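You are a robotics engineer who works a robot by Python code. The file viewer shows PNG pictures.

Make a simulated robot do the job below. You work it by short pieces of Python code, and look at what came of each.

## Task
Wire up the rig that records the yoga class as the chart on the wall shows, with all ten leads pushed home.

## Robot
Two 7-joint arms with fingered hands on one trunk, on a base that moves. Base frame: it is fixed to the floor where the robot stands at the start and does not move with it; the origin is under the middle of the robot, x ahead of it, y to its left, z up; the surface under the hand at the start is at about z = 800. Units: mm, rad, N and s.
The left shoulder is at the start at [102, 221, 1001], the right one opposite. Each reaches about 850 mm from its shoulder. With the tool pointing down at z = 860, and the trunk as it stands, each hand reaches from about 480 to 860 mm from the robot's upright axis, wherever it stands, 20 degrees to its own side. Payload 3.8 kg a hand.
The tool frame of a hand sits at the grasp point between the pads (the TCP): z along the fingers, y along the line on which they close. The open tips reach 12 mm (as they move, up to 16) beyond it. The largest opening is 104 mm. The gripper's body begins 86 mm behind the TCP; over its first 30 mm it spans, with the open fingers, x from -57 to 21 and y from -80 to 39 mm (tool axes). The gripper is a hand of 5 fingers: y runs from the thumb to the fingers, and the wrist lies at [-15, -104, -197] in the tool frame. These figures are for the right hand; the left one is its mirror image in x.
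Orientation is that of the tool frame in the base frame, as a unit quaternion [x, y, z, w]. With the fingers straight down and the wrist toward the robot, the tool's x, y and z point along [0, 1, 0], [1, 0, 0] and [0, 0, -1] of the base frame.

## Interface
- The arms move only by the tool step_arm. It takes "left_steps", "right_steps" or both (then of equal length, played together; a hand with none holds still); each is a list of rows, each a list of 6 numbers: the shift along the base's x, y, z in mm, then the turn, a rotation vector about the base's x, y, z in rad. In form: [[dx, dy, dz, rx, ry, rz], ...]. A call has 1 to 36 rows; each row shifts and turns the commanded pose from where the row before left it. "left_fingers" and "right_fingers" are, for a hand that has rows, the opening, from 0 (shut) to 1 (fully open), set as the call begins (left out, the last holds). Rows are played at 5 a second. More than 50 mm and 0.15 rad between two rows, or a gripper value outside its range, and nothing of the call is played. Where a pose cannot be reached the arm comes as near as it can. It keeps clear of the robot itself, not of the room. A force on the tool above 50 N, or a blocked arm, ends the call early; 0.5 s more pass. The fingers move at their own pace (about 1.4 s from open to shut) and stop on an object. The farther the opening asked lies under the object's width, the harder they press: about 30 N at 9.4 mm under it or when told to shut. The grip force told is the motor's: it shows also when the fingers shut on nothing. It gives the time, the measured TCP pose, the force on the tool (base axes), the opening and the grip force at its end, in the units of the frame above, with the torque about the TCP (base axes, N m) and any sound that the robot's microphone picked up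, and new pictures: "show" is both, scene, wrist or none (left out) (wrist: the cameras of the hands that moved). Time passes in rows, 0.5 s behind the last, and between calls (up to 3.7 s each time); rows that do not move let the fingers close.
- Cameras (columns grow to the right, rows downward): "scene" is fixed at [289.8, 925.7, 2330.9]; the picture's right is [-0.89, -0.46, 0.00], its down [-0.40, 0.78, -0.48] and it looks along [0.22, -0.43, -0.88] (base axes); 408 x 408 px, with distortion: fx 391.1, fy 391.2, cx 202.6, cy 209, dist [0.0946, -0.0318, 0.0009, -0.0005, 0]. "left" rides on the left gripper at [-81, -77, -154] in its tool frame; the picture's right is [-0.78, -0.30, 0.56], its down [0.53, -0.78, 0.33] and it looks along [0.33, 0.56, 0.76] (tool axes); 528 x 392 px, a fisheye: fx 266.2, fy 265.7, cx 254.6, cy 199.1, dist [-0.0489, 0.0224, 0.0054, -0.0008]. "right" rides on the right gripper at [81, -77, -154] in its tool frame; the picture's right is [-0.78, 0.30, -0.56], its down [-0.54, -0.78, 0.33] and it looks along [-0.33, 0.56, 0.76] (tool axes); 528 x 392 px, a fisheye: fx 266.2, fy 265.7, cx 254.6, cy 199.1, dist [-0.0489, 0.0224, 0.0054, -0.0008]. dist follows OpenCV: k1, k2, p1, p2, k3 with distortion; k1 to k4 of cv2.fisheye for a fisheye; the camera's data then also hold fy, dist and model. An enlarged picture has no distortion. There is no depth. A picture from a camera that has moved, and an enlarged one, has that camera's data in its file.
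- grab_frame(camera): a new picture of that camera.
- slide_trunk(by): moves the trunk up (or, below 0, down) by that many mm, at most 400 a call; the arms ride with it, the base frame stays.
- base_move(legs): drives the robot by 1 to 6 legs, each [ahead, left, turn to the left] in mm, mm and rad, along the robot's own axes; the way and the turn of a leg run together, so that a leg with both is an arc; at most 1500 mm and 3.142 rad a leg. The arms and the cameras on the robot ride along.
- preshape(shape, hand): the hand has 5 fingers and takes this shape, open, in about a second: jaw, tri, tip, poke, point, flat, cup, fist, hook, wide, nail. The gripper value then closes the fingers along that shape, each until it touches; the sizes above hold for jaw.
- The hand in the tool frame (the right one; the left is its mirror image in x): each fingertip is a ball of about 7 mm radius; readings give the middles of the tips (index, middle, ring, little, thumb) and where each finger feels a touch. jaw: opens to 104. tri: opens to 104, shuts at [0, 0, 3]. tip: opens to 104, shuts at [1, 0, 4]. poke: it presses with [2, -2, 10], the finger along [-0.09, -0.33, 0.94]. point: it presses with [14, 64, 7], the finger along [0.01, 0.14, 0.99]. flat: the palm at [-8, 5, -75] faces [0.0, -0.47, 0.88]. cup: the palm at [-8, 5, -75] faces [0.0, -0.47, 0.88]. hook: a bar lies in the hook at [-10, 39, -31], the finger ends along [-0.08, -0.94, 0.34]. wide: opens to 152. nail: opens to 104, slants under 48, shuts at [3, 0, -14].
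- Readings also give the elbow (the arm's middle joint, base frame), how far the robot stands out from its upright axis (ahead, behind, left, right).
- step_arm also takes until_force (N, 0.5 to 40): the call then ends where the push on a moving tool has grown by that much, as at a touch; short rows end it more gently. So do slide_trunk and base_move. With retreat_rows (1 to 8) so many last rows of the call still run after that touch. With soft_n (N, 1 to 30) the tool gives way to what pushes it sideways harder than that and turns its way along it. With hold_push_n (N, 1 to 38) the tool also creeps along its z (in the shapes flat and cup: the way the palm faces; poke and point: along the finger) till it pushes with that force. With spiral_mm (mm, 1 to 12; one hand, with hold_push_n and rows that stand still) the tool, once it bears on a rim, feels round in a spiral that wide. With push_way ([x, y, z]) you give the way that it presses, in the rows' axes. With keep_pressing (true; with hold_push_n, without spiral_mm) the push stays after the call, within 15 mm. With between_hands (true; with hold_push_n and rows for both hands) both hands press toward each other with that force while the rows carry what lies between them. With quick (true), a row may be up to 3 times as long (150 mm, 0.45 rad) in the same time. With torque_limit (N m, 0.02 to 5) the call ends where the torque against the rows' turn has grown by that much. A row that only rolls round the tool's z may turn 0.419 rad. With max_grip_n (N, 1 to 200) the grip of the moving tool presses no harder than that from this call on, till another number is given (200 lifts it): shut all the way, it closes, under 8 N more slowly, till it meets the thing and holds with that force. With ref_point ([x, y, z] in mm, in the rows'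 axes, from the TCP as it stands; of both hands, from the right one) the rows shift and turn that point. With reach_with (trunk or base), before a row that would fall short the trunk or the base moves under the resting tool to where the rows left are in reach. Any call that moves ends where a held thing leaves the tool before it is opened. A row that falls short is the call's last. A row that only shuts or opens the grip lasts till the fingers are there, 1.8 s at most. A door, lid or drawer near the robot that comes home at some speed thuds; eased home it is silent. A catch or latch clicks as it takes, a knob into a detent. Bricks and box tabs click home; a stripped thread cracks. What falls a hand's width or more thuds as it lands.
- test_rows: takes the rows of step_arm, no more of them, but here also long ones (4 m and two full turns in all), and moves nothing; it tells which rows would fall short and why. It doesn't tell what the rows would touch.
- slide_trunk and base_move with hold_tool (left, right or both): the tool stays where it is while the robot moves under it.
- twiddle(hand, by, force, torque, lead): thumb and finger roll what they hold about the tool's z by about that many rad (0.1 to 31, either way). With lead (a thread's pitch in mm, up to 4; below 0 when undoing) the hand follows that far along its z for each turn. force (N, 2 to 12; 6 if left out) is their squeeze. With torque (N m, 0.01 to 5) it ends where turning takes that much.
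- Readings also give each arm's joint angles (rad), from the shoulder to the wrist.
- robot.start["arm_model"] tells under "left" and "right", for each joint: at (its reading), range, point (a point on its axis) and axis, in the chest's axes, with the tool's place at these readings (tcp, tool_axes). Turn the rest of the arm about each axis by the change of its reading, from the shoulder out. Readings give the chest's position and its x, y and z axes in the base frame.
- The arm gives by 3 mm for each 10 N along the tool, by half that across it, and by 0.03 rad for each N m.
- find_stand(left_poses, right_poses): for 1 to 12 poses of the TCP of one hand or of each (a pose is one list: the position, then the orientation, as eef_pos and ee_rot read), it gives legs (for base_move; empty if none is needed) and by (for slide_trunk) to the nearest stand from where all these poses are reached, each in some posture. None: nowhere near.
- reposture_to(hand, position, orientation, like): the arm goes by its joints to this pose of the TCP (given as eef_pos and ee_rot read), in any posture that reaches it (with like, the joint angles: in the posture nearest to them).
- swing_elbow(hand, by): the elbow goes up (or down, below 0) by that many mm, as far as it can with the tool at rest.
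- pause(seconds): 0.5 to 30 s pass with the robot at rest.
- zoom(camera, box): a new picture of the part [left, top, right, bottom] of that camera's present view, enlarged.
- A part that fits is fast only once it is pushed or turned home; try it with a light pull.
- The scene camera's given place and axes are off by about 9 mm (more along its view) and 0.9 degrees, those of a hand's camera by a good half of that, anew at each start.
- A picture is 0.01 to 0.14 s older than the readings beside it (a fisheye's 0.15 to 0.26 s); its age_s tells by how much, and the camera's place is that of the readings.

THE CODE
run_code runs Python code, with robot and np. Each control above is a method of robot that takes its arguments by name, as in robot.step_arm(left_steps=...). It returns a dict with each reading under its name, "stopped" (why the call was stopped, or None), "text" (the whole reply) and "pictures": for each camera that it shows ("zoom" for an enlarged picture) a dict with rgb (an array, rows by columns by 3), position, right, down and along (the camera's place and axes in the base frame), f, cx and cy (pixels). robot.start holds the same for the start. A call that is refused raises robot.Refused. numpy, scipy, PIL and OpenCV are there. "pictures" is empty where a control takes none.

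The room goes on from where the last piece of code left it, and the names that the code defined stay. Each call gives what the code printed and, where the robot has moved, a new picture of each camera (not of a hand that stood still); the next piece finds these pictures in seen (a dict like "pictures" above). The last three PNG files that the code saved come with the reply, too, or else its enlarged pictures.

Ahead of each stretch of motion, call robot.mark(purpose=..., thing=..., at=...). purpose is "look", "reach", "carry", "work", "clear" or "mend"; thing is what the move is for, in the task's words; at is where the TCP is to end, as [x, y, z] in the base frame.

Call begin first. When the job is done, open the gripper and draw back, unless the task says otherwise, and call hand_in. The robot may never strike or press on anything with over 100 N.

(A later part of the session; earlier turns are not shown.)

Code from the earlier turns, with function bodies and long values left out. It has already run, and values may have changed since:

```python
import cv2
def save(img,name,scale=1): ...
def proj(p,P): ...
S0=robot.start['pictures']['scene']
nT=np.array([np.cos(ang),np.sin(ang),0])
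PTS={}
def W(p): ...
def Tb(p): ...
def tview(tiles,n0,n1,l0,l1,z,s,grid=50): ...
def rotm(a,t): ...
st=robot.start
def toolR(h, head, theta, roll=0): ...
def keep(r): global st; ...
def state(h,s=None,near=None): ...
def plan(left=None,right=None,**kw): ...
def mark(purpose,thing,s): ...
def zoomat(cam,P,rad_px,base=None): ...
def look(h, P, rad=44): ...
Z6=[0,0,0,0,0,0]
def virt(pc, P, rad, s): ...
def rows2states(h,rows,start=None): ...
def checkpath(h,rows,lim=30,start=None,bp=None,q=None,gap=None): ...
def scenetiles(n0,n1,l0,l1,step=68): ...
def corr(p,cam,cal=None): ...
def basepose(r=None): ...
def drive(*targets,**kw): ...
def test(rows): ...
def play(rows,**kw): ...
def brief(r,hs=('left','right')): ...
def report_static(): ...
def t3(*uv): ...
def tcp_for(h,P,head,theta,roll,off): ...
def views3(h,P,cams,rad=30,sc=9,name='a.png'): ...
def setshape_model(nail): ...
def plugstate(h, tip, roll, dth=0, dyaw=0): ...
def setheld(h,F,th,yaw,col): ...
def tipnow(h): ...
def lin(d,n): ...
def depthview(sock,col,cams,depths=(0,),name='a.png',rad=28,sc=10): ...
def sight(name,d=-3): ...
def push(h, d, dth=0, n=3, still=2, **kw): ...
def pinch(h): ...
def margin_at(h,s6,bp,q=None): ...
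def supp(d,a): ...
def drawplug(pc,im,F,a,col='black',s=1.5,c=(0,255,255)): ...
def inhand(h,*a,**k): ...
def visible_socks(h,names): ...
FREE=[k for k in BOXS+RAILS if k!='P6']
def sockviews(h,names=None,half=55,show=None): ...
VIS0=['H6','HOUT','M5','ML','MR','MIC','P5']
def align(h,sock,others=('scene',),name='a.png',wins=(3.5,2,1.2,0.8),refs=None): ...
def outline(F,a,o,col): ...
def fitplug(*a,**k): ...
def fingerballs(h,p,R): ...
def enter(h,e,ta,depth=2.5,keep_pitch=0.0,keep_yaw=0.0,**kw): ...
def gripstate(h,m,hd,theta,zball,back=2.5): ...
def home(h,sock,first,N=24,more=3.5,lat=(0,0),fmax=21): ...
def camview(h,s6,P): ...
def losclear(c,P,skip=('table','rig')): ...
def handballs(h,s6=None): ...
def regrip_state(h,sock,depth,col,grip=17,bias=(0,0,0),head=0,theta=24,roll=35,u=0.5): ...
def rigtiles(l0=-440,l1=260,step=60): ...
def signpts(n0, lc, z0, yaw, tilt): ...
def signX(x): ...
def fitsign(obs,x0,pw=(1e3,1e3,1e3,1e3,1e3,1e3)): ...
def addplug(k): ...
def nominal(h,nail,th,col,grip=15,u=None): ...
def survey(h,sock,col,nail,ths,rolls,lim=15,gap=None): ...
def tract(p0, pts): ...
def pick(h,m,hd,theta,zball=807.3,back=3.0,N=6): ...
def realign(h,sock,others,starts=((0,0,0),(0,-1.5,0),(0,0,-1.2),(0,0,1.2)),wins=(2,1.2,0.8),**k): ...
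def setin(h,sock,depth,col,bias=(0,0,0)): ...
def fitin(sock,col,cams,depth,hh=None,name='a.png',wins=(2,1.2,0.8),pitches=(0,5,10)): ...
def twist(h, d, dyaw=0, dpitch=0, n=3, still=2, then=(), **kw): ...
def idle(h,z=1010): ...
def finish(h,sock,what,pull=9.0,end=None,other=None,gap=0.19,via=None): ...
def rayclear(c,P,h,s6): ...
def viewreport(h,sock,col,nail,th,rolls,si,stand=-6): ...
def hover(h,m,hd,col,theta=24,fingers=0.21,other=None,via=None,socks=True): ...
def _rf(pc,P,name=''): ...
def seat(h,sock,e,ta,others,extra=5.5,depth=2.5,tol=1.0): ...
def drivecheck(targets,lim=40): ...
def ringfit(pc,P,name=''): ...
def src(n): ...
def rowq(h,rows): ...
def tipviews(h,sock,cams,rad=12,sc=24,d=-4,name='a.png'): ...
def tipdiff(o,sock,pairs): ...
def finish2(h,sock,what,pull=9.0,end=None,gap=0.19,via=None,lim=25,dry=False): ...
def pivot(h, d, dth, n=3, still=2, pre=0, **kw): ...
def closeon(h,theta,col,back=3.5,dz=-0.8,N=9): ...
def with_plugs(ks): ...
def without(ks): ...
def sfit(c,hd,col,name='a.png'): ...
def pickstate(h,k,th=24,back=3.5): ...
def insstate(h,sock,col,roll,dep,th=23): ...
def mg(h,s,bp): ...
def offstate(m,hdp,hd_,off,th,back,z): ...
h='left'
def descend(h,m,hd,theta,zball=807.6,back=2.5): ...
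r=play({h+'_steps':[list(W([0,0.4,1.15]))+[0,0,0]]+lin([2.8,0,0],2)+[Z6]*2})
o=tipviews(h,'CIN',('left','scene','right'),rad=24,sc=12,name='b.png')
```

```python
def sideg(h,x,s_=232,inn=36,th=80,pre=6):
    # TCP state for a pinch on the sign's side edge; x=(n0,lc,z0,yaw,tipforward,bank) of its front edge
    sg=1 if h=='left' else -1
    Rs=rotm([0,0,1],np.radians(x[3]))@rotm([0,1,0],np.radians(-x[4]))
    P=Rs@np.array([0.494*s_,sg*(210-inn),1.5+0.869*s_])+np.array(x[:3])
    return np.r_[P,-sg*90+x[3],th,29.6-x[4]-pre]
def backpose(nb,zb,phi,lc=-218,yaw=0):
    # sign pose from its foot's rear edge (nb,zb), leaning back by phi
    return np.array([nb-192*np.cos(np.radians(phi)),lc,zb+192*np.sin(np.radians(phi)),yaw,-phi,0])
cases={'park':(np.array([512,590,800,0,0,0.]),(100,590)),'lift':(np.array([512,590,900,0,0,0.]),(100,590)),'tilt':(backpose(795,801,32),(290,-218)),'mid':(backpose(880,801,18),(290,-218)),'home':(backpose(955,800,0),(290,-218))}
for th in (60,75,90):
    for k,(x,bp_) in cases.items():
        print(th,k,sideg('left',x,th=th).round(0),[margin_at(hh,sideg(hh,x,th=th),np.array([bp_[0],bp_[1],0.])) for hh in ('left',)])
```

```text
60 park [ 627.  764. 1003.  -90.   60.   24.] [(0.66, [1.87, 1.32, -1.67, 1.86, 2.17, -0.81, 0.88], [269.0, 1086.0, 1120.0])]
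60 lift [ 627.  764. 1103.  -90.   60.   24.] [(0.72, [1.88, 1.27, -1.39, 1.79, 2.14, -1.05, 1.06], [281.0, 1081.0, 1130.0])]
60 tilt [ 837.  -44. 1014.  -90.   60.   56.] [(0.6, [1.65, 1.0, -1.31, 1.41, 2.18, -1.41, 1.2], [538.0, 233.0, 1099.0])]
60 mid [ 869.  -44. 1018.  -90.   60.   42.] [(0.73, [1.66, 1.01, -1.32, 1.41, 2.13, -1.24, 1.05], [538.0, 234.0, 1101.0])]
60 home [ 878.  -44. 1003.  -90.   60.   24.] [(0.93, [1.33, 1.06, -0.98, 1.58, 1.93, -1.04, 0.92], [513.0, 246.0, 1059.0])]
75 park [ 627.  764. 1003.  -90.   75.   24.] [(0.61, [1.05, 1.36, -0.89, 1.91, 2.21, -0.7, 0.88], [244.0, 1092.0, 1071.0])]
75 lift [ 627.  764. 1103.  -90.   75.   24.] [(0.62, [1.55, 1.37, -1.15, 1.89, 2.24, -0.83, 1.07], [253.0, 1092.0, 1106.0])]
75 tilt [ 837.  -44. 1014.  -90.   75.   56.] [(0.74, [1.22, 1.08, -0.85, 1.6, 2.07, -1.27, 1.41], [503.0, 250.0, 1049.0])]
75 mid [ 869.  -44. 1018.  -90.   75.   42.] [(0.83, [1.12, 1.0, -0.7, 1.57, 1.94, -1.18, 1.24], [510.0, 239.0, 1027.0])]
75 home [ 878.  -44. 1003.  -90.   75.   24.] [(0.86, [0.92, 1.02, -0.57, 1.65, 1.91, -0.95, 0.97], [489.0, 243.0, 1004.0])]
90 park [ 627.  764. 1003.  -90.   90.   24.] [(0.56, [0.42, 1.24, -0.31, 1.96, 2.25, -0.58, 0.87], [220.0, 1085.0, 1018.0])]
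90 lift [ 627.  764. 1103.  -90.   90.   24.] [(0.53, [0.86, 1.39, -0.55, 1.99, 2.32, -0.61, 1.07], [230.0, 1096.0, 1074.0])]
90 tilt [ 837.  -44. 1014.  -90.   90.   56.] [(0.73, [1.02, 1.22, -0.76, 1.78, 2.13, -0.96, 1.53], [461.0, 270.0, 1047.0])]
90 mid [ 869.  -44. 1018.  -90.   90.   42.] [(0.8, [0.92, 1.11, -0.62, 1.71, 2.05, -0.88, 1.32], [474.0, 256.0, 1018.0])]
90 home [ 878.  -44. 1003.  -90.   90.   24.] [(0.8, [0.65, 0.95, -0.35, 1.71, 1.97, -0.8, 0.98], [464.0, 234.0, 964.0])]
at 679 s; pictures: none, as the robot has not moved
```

```python
bp=basepose()
eL=np.array([bp[0]+395,bp[1]+262,1012,-90,80,24.]); eR=np.array([bp[0]+395,bp[1]-262,1012,90,80,24.])
print(margin_at('left',eL,bp),margin_at('right',eR,bp))
def retreat_rows():
    s=state('left'); R0_=toolR('left',s[3],0,s[5]); u=-Tb(R0_[:,2])
    w1=s+np.r_[20*u+[-8,0,0],0,0,0]; w2=s+np.r_[60*u+[-50,0,25],0,0,0]; w2[3:]+=0.08*(eL[3:]-s[3:])
    w3=np.array([830,-225,1010,-45,45,18.])
    rows=plan(left=[w1,w2,w3,eL],right=[eR]); return {k:[Z6]+v for k,v in rows.items()}
rows=retreat_rows(); setshape_model(True)
checkpath('left',rows['left_steps'],gap=17,lim=40); checkpath('right',rows['right_steps'],gap=21,lim=60); test(rows)
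print(np.array(rows2states('left',rows['left_steps'])).round(0))
```

```text
(0.34, [2.04, 1.98, -1.92, 2.18, 2.49, -0.86, 0.6], [273.0, 34.0, 1076.0]) (0.34, [2.4, 2.06, -2.16, 2.17, 2.3, -0.98, 0.75], [274.0, -956.0, 1027.0])
left rows 16 joint margin 0.16 {'rig': (5.8, 'tIP', 1), 'speaker': (27.3, 't', 1), 'cam': (11.8, 'tIP', 1), 'pC9': (2.1, 'tIP', 1), 'pROOM': (30.9, 'iPIP', 1), 'pX12': (5.2, 'iPIP', 1)}
right rows 16 joint margin 0.12 {}
test [16, 16] ['every row is in reach']
[[ 997. -257.  890.    2.   21.   13.]
 [ 992. -254.  902.    2.   21.   13.]
 [ 974. -249.  937.    1.   22.   13.]
 [ 952. -245.  970.   -4.   25.   14.]
 [ 922. -239.  986.  -12.   29.   14.]
 [ 898. -235.  996.  -20.   33.   15.]
 [ 877. -232. 1003.  -28.   36.   16.]
 [ 856. -229. 1008.  -36.   40.   17.]
 [ 833. -226. 1010.  -44.   44.   18.]
 [ 809. -222. 1011.  -52.   49.   19.]
 [ 785. -218. 1011.  -60.   55.   20.]
 [ 760. -215. 1011.  -67.   60.   21.]
 [ 736. -212. 1012.  -75.   66.   22.]
 [ 711. -208. 1012.  -83.   73.   23.]
 [ 693. -206. 1012.  -88.   78.   24.]
 [ 687. -205. 1012.  -90.   80.   24.]]
at 679 s; pictures: scene
```

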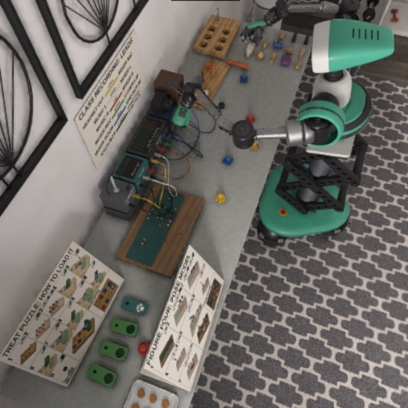

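```python
s=state(h)
mark('work','green plug in camera IN: light pull to check',s+[-4,0,0,0,0,0]); r=play({h+'_steps':lin([-7.5,0,0],3)+[Z6]*2})
rows=retreat_rows(); checkpath('left',rows['left_steps'],gap=17,lim=15)
if test(rows):
    mark('clear','green plug in camera IN',eL); r=play(rows,left_fingers=0.155)
    for L_ in (FREE,VIS0):
        if 'CIN' in L_: L_.remove('CIN')
    addplug('CIN')
    views3('left',PTS['CIN']-15*nT,('scene','left','right'),rad=70,sc=4,name='b.png')
```

```text
t=680.2 stopped=None base=[ 291.8 -467.1    0.4]
 left [ 994.3 -255.9  889.6    2.    20.8   12.8] F=[ 1.6  0.1 -0.7] gap=6.1 grip=24.3 q=[1.57, 0.43, -1.33, 1.09, 0.81, -1.67, 2.36]
 left_touch: [[-4.1, 5.3, -12.0], None, None, None, [-3.5, -7.7, -13.1]]
left rows 16 joint margin 0.16 {'rig': (8.3, 'tIP', 1), 'cam': (14.3, 'tIP', 1), 'pC9': (1.9, 'tIP', 1), 'pX12': (4.4, 'iPIP', 1)}
test [16, 16] ['every row is in reach']
t=685.6 stopped=None base=[ 291.7 -467.1    0.4]
 left [ 686.8 -205.6 1011.3  -89.7   79.8   24.2] F=[-0.4  0.3 -0.5] gap=16.2 grip=0.1 q=[1.58, 1.95, -1.57, 2.18, 2.72, -0.77, 0.4]
 right [ 687.6 -729.9 1013.1   90.2   80.1   23.7] F=[-0.4  0.3 -0.8] gap=20.7 grip=0.0 q=[1.47, 1.95, -1.49, 2.17, 2.8, -0.77, 0.34]
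at 686 s; pictures: scene, right, left, b.png
```

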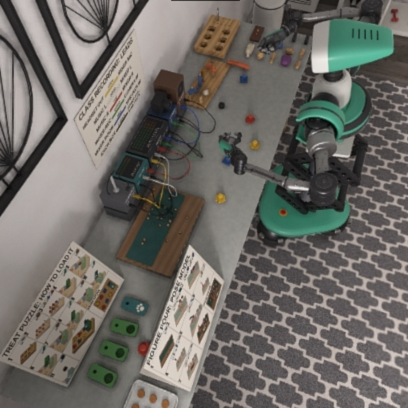

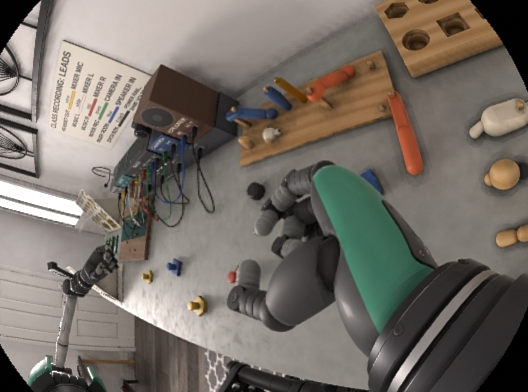

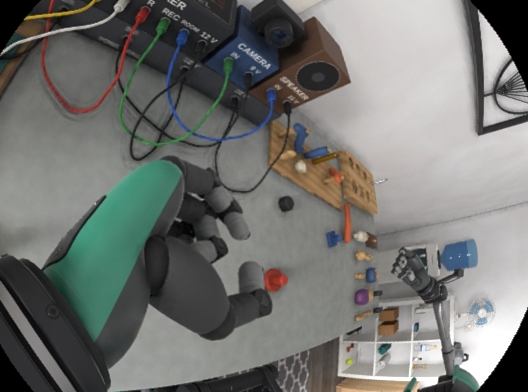

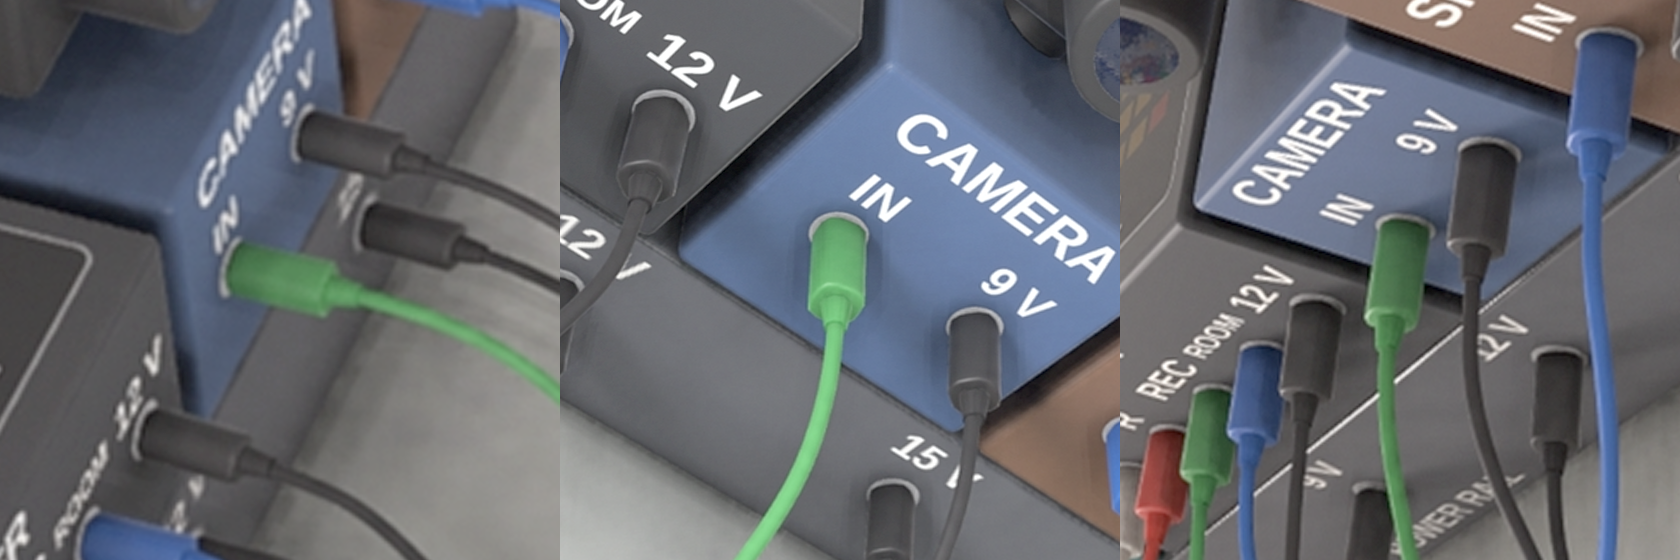

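```python
def allplugs(cam='scene',names=None,rad=34,sc=5,name='a.png',cols=5):
    ims=[]
    for k in names or ['H6','HOUT','M5','ML','MR','MIC','XL','XR','REC','ROOM','X12','CIN','C9','SIN','S15','P5','P6','P9','P12','P15']:
        P=PTS[k]-12*nT
        pc=corr(zoomat('scene',P,34,S0) if cam=='scene' else look(cam,P,44),cam); vp=virt(pc,P,rad,sc)
        im=(255*(vp['rgb']/255.)**0.65).astype(np.uint8).copy()
        for d,c in ((0,(255,0,0)),(-26,(0,255,255))):
            u,v=proj(vp,PTS[k]+d*nT)[0]; cv2.drawMarker(im,(int(u),int(v)),c,cv2.MARKER_CROSS,5,1)
        cv2.putText(im,k,(4,16),0,0.6,(255,255,0),2); ims.append(im)
    while len(ims)%cols: ims.append(ims[0]*0)
    save(np.vstack([np.hstack(ims[i:i+cols]) for i in range(0,len(ims),cols)]),name)
allplugs()
tiles=scenetiles(560,1020,-520,280)
save(tview(tiles,560,1020,-520,280,803,1.9),'b.png')
```

```text
at 686 s; pictures: a.png, b.png
```

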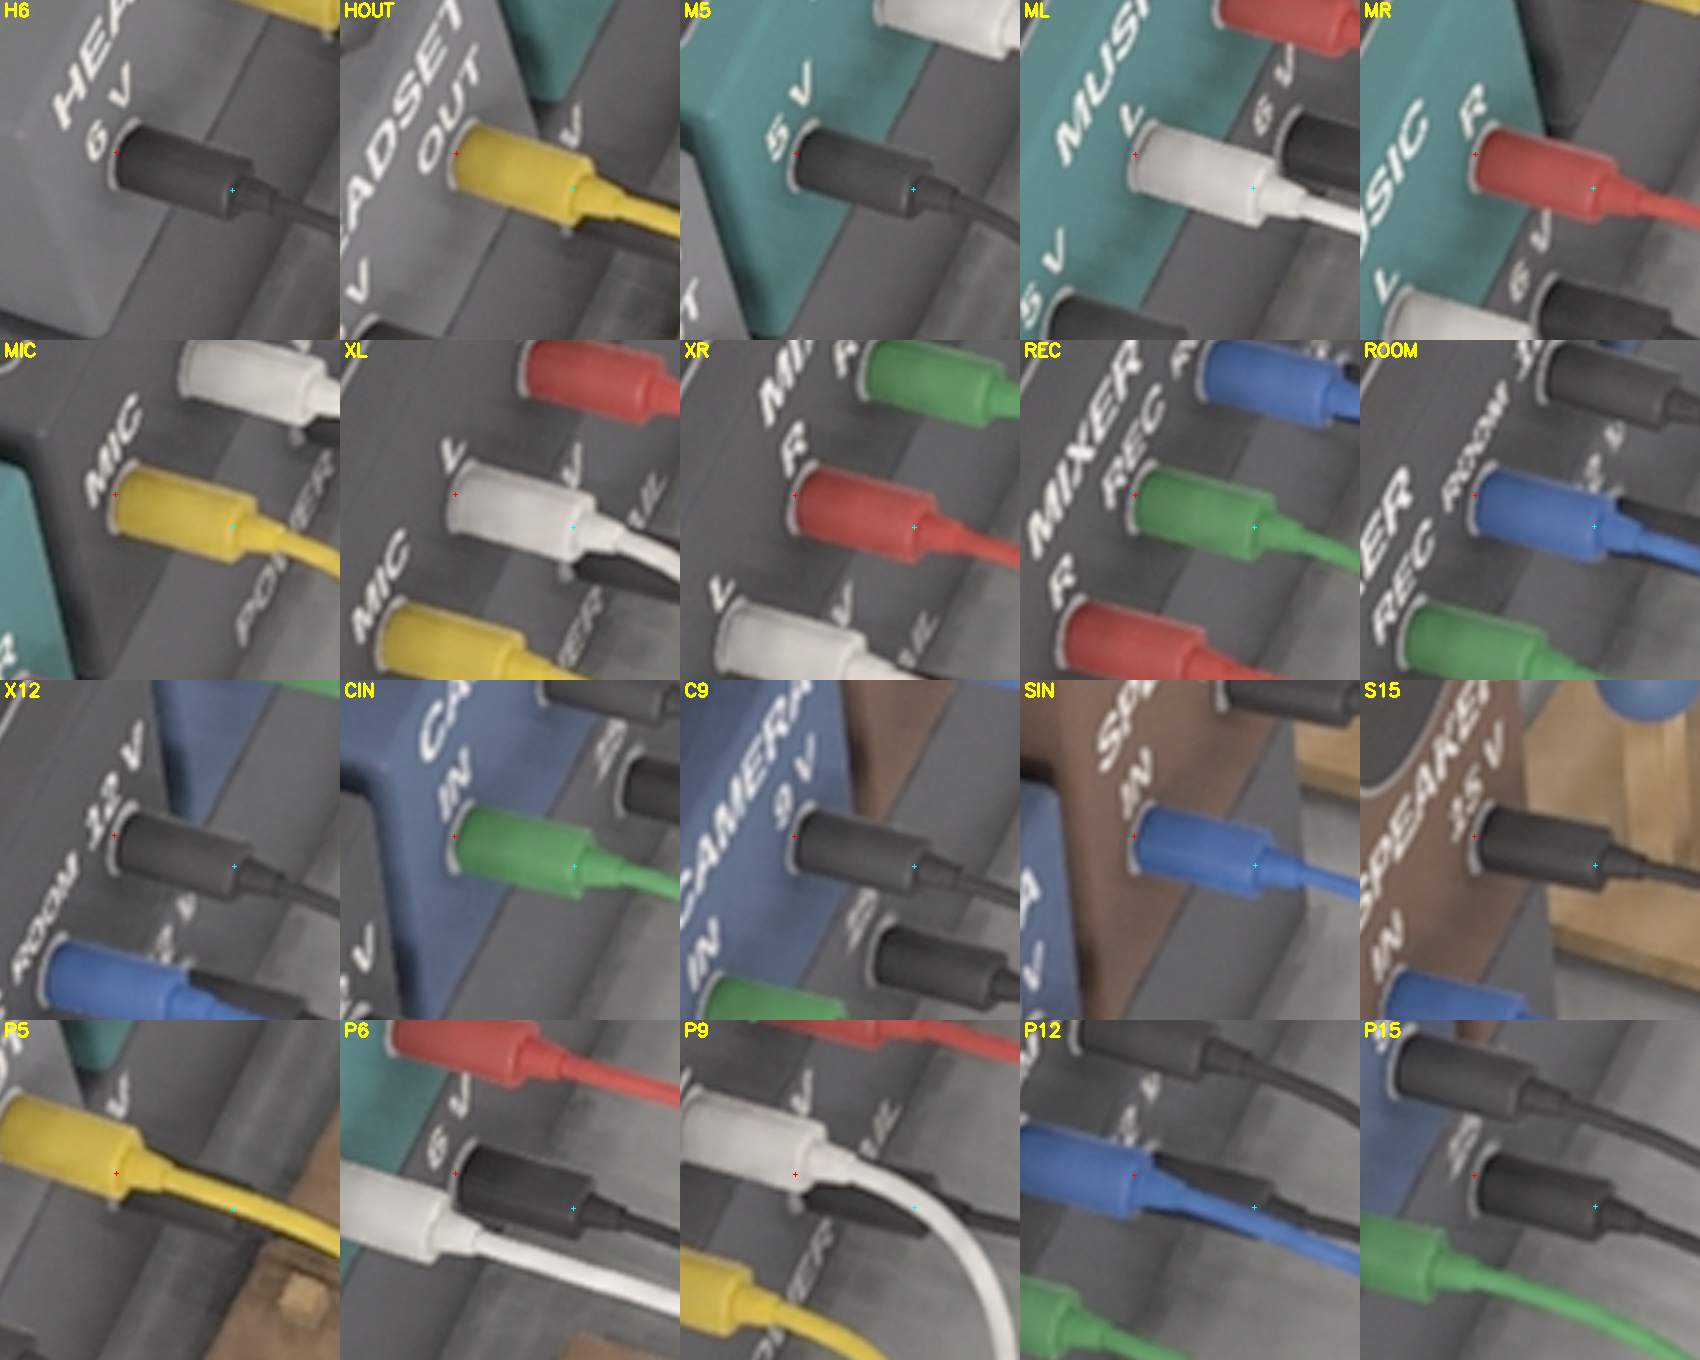

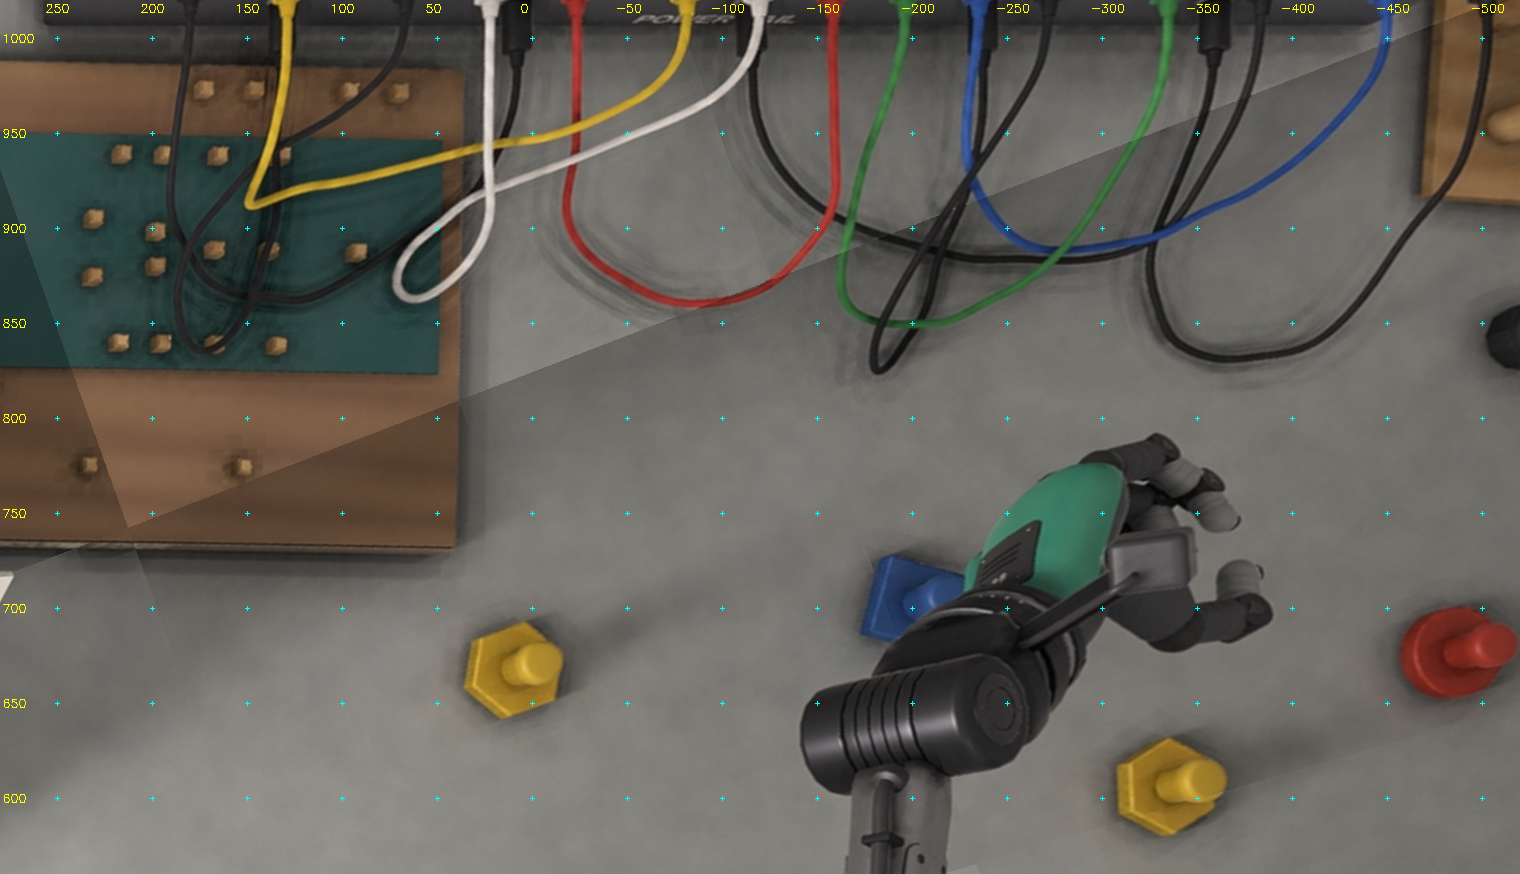

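```python
allplugs('right',['P5','P6','P9','P12','P15'],name='a.png')
pL=corr(look('left',W([900,-220,830]),125),'left'); pR=corr(look('right',W([900,-200,830]),70),'right')
pS=corr(zoomat('scene',W([900,-220,830]),45,S0),'scene')
save(pL['rgb'],'b.png',2); save(pR['rgb'],'c.png',2); print(pL['rgb'].shape,pR['rgb'].shape,Tb(pL['position']),Tb(pR['position']))
```

```text
(528, 528, 3) (528, 528, 3) [ 665.1  -69.5 1139.2] [ 663.8 -875.9 1144.7]
at 686 s; pictures: a.png, b.png, c.png
```

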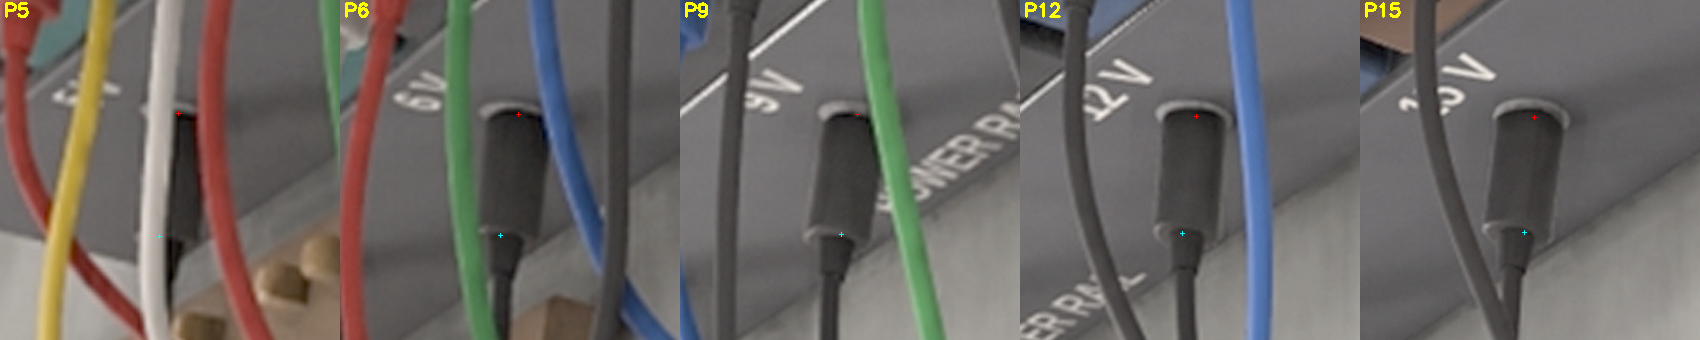

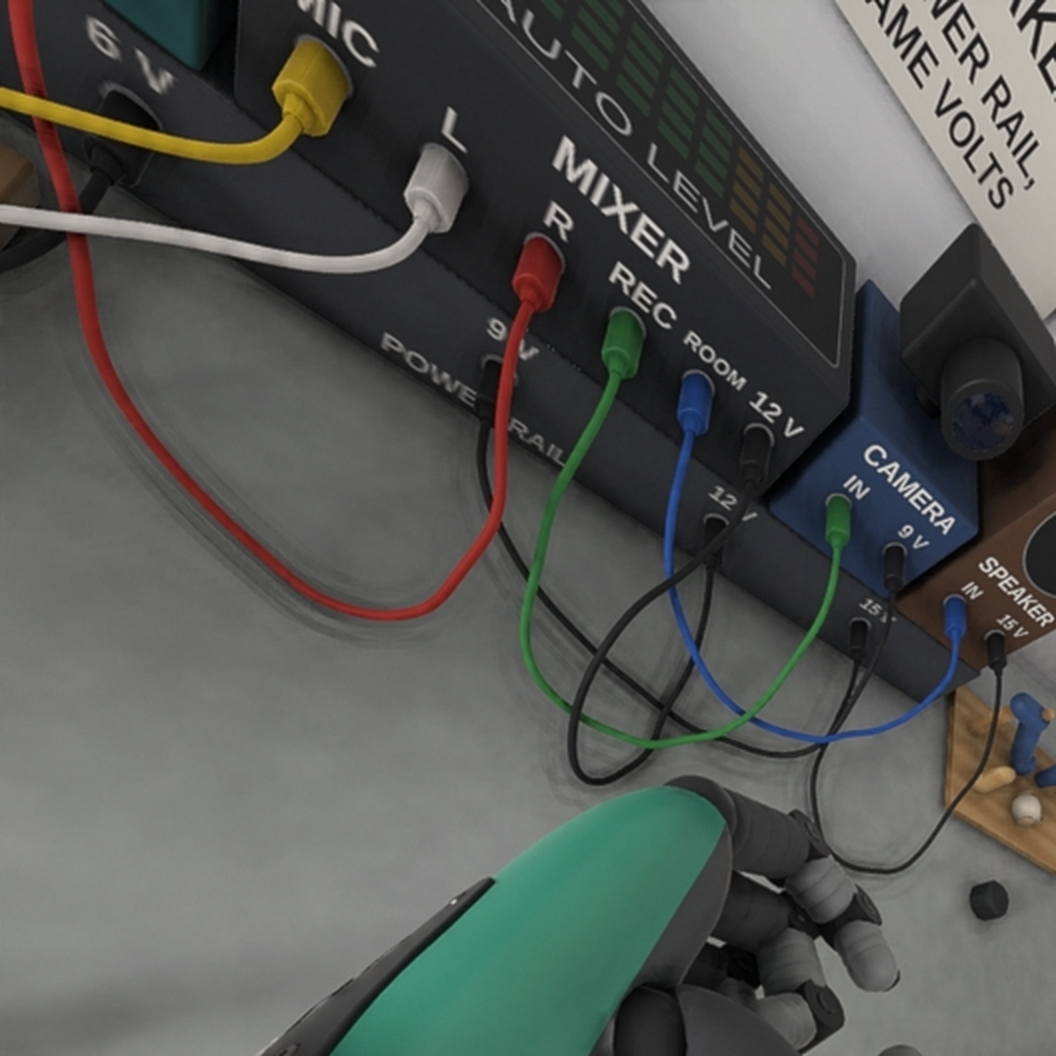

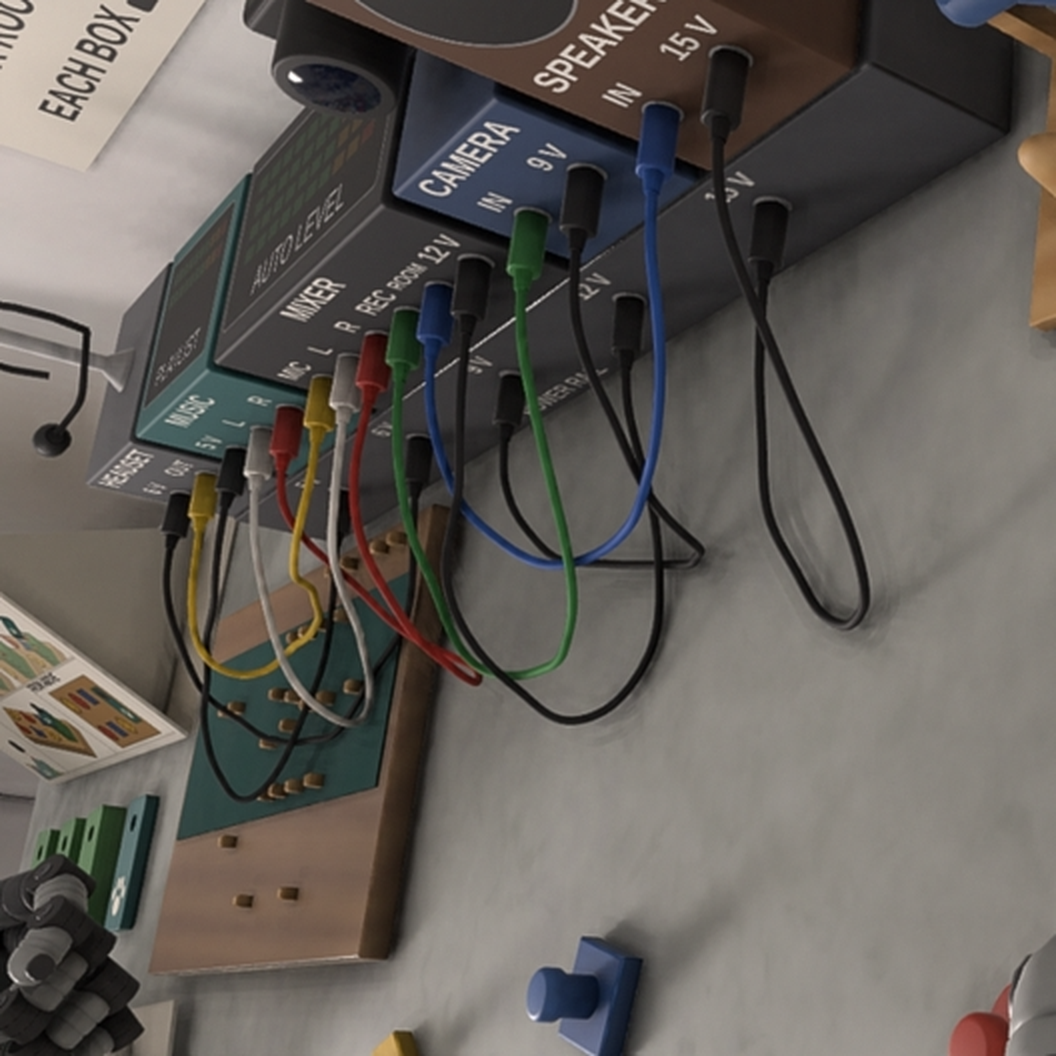

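```python
def curve3d(pa,polyA,pb,polyB,zs=np.arange(795,915,0.5)):
    out=[]
    B=np.array(polyB,float); Bd=np.vstack([np.linspace(a,b,30) for a,b in zip(B[:-1],B[1:])])
    for uv in polyA:
        d=np.array(pa['along'])+np.array(pa['right'])*(uv[0]-pa['cx'])/pa['f']+np.array(pa['down'])*(uv[1]-pa['cy'])/pa['f']
        P=pa['position']+np.outer((zs-pa['position'][2])/d[2],d); q=proj(pb,P)
        D=np.linalg.norm(q[:,None]-Bd[None],axis=2).min(1); i=D.argmin(); out.append(np.r_[Tb(P[i]),D[i]])
    return np.array(out).round(1)
h2=lambda L:np.array(L)/2.
K4R=h2([(466,330),(460,480),(447,590),(470,650),(520,700),(575,721),(625,695),(655,640),(660,560),(645,480),(628,380)])
K4L=h2([(752,490),(715,548),(650,600),(598,660),(574,725),(578,768),(600,781),(640,760),(680,690),(705,620),(712,570)])
print('K4',curve3d(pR,K4R[2:9],pL,K4L))
PR=h2([(718,140),(735,250),(790,370),(845,500),(866,580),(860,615),(843,627),(815,610),(780,550),(763,470),(760,300)])
PLf=h2([(997,675),(992,750),(960,810),(915,862),(875,872),(835,858),(815,810),(820,760),(855,690)])
print('P15',curve3d(pR,PR[3:10],pL,PLf))
K3R=h2([(505,440),(510,500),(555,555),(620,565),(680,566),(702,553),(660,505),(610,400),(577,290)])
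K3L=h2([(484,430),(484,490),(520,570),(600,650),(690,725),(770,755),(820,748),(870,680),(892,600)])
print('K3',curve3d(pR,K3R[1:7],pL,K3L))
RR=h2([(368,400),(354,500),(375,590),(420,645),(460,675),(478,680),(450,655),(380,600),(300,535),(281,470)])
RL=h2([(528,310),(505,400),(497,520),(450,590),(400,614),(320,598),(220,520),(130,420),(85,300),(60,170)])
print('red',curve3d(pL,RL[2:9],pR,RR))
GR_=h2([(402,380),(405,480),(430,600),(475,665),(515,678),(555,660),(572,600),(555,500),(528,400),(521,290)])
GL_=h2([(618,380),(565,480),(535,570),(527,650),(555,700),(650,745),(730,728),(800,650),(832,580)])
print('green',curve3d(pR,GR_[2:8],pL,GL_))
```

```text
K4 [[ 872.8 -156.8  876.5    0.6]
 [ 841.6 -183.2  873.     0.7]
 [ 824.5 -181.9  848.     0.4]
 [ 820.8 -176.2  819.5    2. ]
 [ 837.1 -173.6  796.     0.2]
 [ 856.8 -203.4  799.5    0.7]
 [ 890.7 -212.6  806.     0.4]]
P15 [[ 860.1 -411.   841.     0.2]
 [ 839.4 -395.3  819.5    0.2]
 [ 837.7 -361.2  798.     0.2]
 [ 834.3 -352.5  799.5    1.8]
 [ 830.1 -377.   828.     0.2]
 [ 869.8 -320.7  810.5    0.3]
 [ 866.5 -400.8  868.     0.5]]
K3 [[ 941.3  -98.9  831.     0.3]
 [ 862.4 -271.1  880.     0.5]
 [ 891.4 -190.7  814.     0.1]
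 [ 885.3 -226.9  803.5    1.1]
 [ 891.1 -234.3  797.5    0.1]
 [ 885.2 -293.7  850.     0.2]]
red [[881.4 -99.9 887.    0.1]
 [861.  -94.7 860.    0.2]
 [854.8 -83.6 838.5   0.1]
 [859.3 -59.8 818.5   0.2]
 [871.3 -28.  822.5   0.1]
 [888.1  -1.5 831.    0.2]
 [910.2  13.5 848.5   0.1]]
green [[ 877.4 -119.4  869.5    0.6]
 [ 847.8 -134.1  850.5    0.1]
 [ 832.7 -185.5  853.     1.1]
 [ 842.3 -191.4  839.     0.2]
 [ 861.1 -221.7  848.5    0.4]
 [ 895.2 -241.4  870.     0.6]]
at 686 s; pictures: none, as the robot has not moved
```

```python
t2=scenetiles(440,900,300,900)
save(tview(t2,440,900,300,900,803,1.8),'a.png')
pS=corr(zoomat('scene',W([600,590,900]),75,S0),'scene'); im=pS['rgb'].copy()
x_park=np.array([512.2,590,800,-1.0,0,0])
for yaw in (1.0,):
    X=signX(np.array([512.2,590,800,yaw,0,0])); print(X.round(0))
    q=proj(pS,[W(p) for p in X]); print(q.round(1))
    for u,v in q: cv2.drawMarker(im,(int(round(u)),int(round(v))),(255,0,0),cv2.MARKER_CROSS,7,1)
save(im,'b.png',2.5); print(im.shape)
drivecheck([(110,-20),(110,590)],lim=70)
```

```text
[[ 509.  800.  802.]
 [ 516.  380.  802.]
 [ 658.  803. 1064.]
 [ 665.  383. 1064.]
 [ 701.  803.  802.]
 [ 708.  383.  802.]]
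[[216.9 401.5]
 [312.7 109.7]
 [ 82.1 334.4]
 [210.4   9.2]
 [ 82.8 350.4]
 [192.4  70.4]]
(408, 408, 3)
drive clearances {('left', 'sign'): (61.1, 'iPIP')}
at 686 s; pictures: a.png, b.png
```

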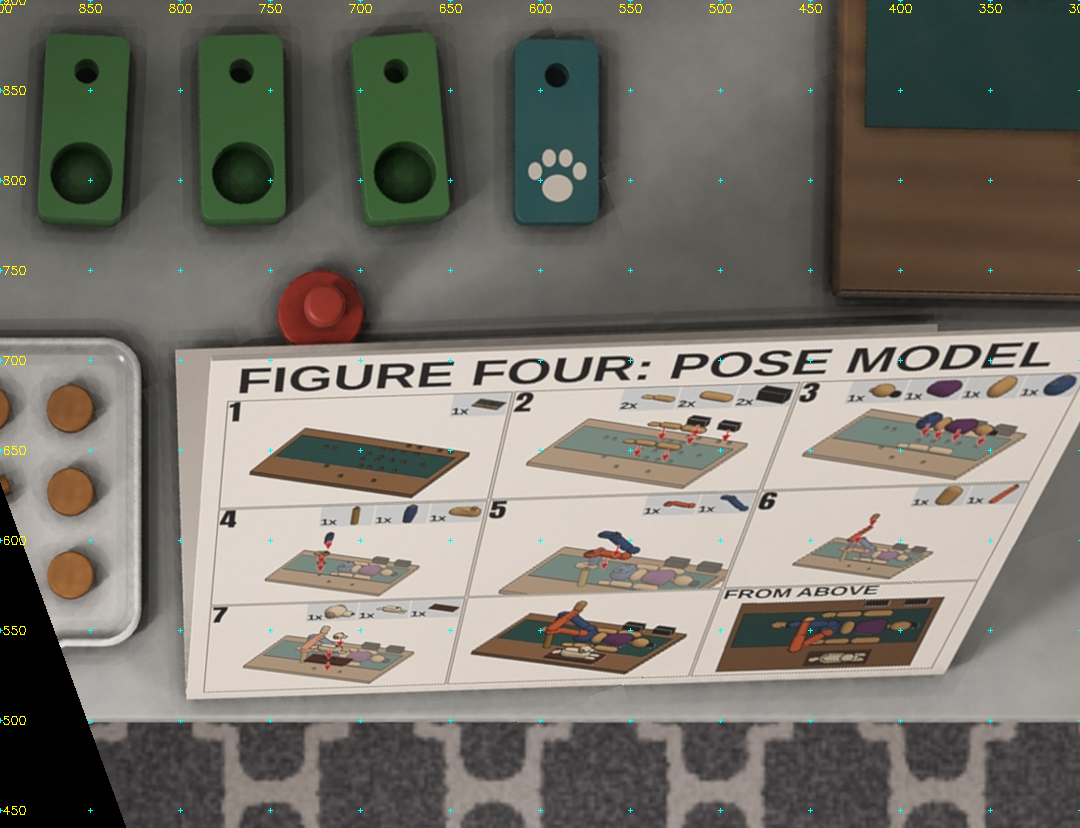

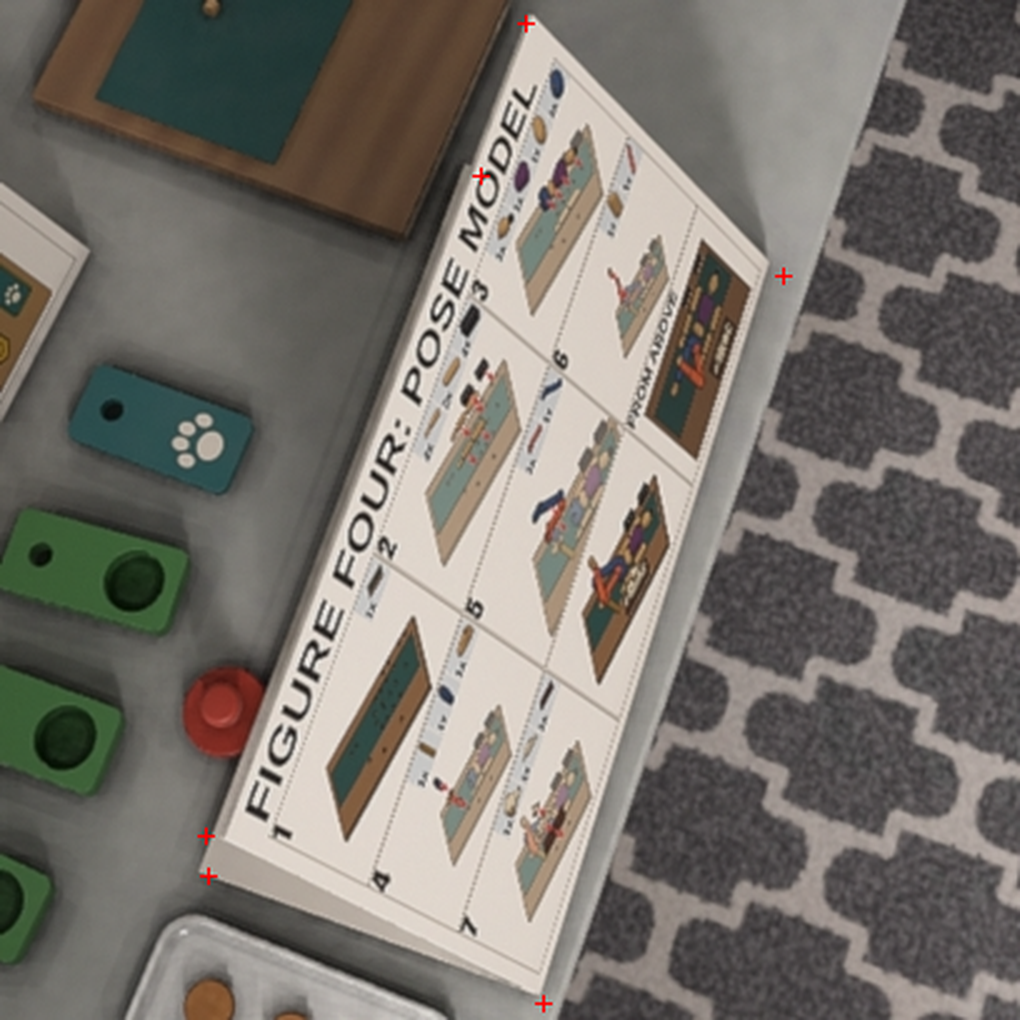

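```python
mark('reach','sign that I set aside',np.array([505,852,1012]))
r=drive((110,-20),(110,588))
for hh in ('left','right'):
    r=keep(robot.preshape(shape='jaw',hand=hh)); 
brief(r); setshape_model(False)
print(st['left_shape'],st['right_shape'],basepose())
```

```text
t=692.8 stopped=None base=[124.5 595.6  -0.2]
 left [ 514.8  849.5 1011.6  -90.1   79.9   24.3] F=[-0.1 -0.3 -0.8] gap=16.2 grip=0.1 q=[1.58, 1.95, -1.58, 2.18, 2.72, -0.77, 0.4]
 right [ 512.6  327.5 1012.    89.7   80.1   23.8] F=[-0.6  0.4 -0.7] gap=20.7 grip=0.1 q=[1.47, 1.95, -1.49, 2.17, 2.8, -0.76, 0.34]
t=694.7 stopped=None base=[124.6 595.4  -0.2]
 left [ 515.3  850.7 1016.   -90.1   79.9   24.3] F=[ 0.   0.1 -0.3] gap=101.2 grip=0.0 q=[1.58, 1.95, -1.56, 2.18, 2.72, -0.77, 0.42]
 right [ 513.4  327.2 1016.6   89.7   80.    23.9] F=[-0.2 -0.2 -0.3] gap=98.0 grip=0.1 q=[1.47, 1.96, -1.48, 2.17, 2.79, -0.77, 0.35]
jaw jaw [124.6 595.4  -0.2]
at 695 s; pictures: scene, right, left
```

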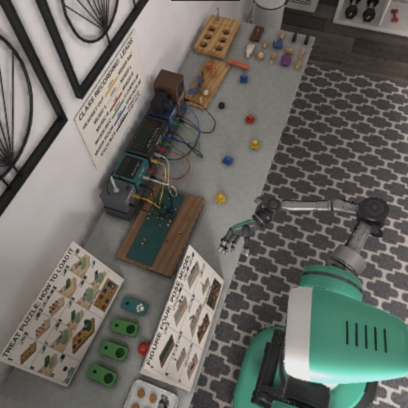

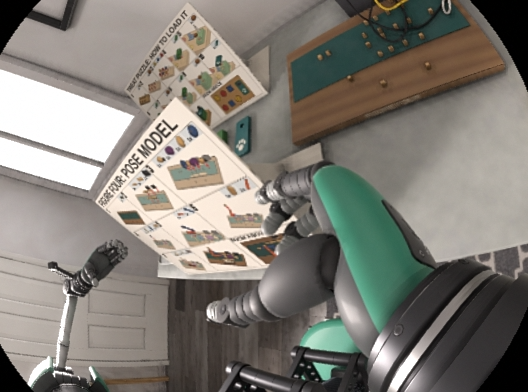

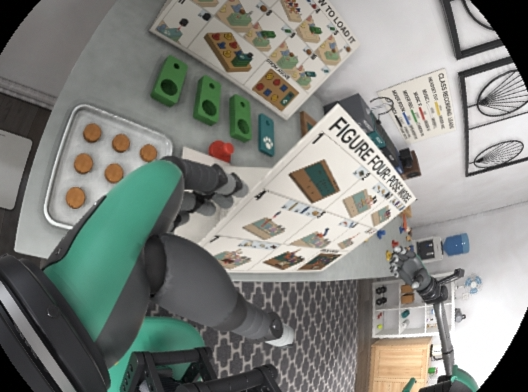

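```python
xs=np.array([519,587,800,1.8,0,0.])
def cornerviews(x,items,rad=30,sc=6,name='a.png',cols=4):
    X=signX(x); ims=[]; out=[]
    for c,i in items:
        P=W(X[i]); pc=corr(zoomat('scene',P,34,S0) if c=='scene' else look(c,P,44),c); vp=virt(pc,P,rad,sc); out.append((vp,i))
        im=(255*(vp['rgb']/255.)**0.8).astype(np.uint8).copy(); u,v=proj(vp,P)[0]; cv2.drawMarker(im,(int(round(u)),int(round(v))),(255,0,0),cv2.MARKER_CROSS,9,1)
        cv2.putText(im,'%s %d'%(c,i),(4,16),0,0.6,(255,255,0),2); ims.append(im)
    while len(ims)%cols: ims.append(ims[0]*0)
    save(np.vstack([np.hstack(ims[i:i+cols]) for i in range(0,len(ims),cols)]),name); return out
cv_=cornerviews(xs,[('left',2),('left',3),('left',1),('left',4),('right',3),('right',2),('right',0),('right',5),('scene',0),('scene',1),('scene',2),('scene',3)])
pA=corr(look('left',W([640,760,850]),70),'left'); pB=corr(look('right',W([650,420,850]),70),'right')
save(np.hstack([pA['rgb'],pB['rgb']]),'b.png',1.6)
```

```text
at 695 s; pictures: a.png, b.png
```

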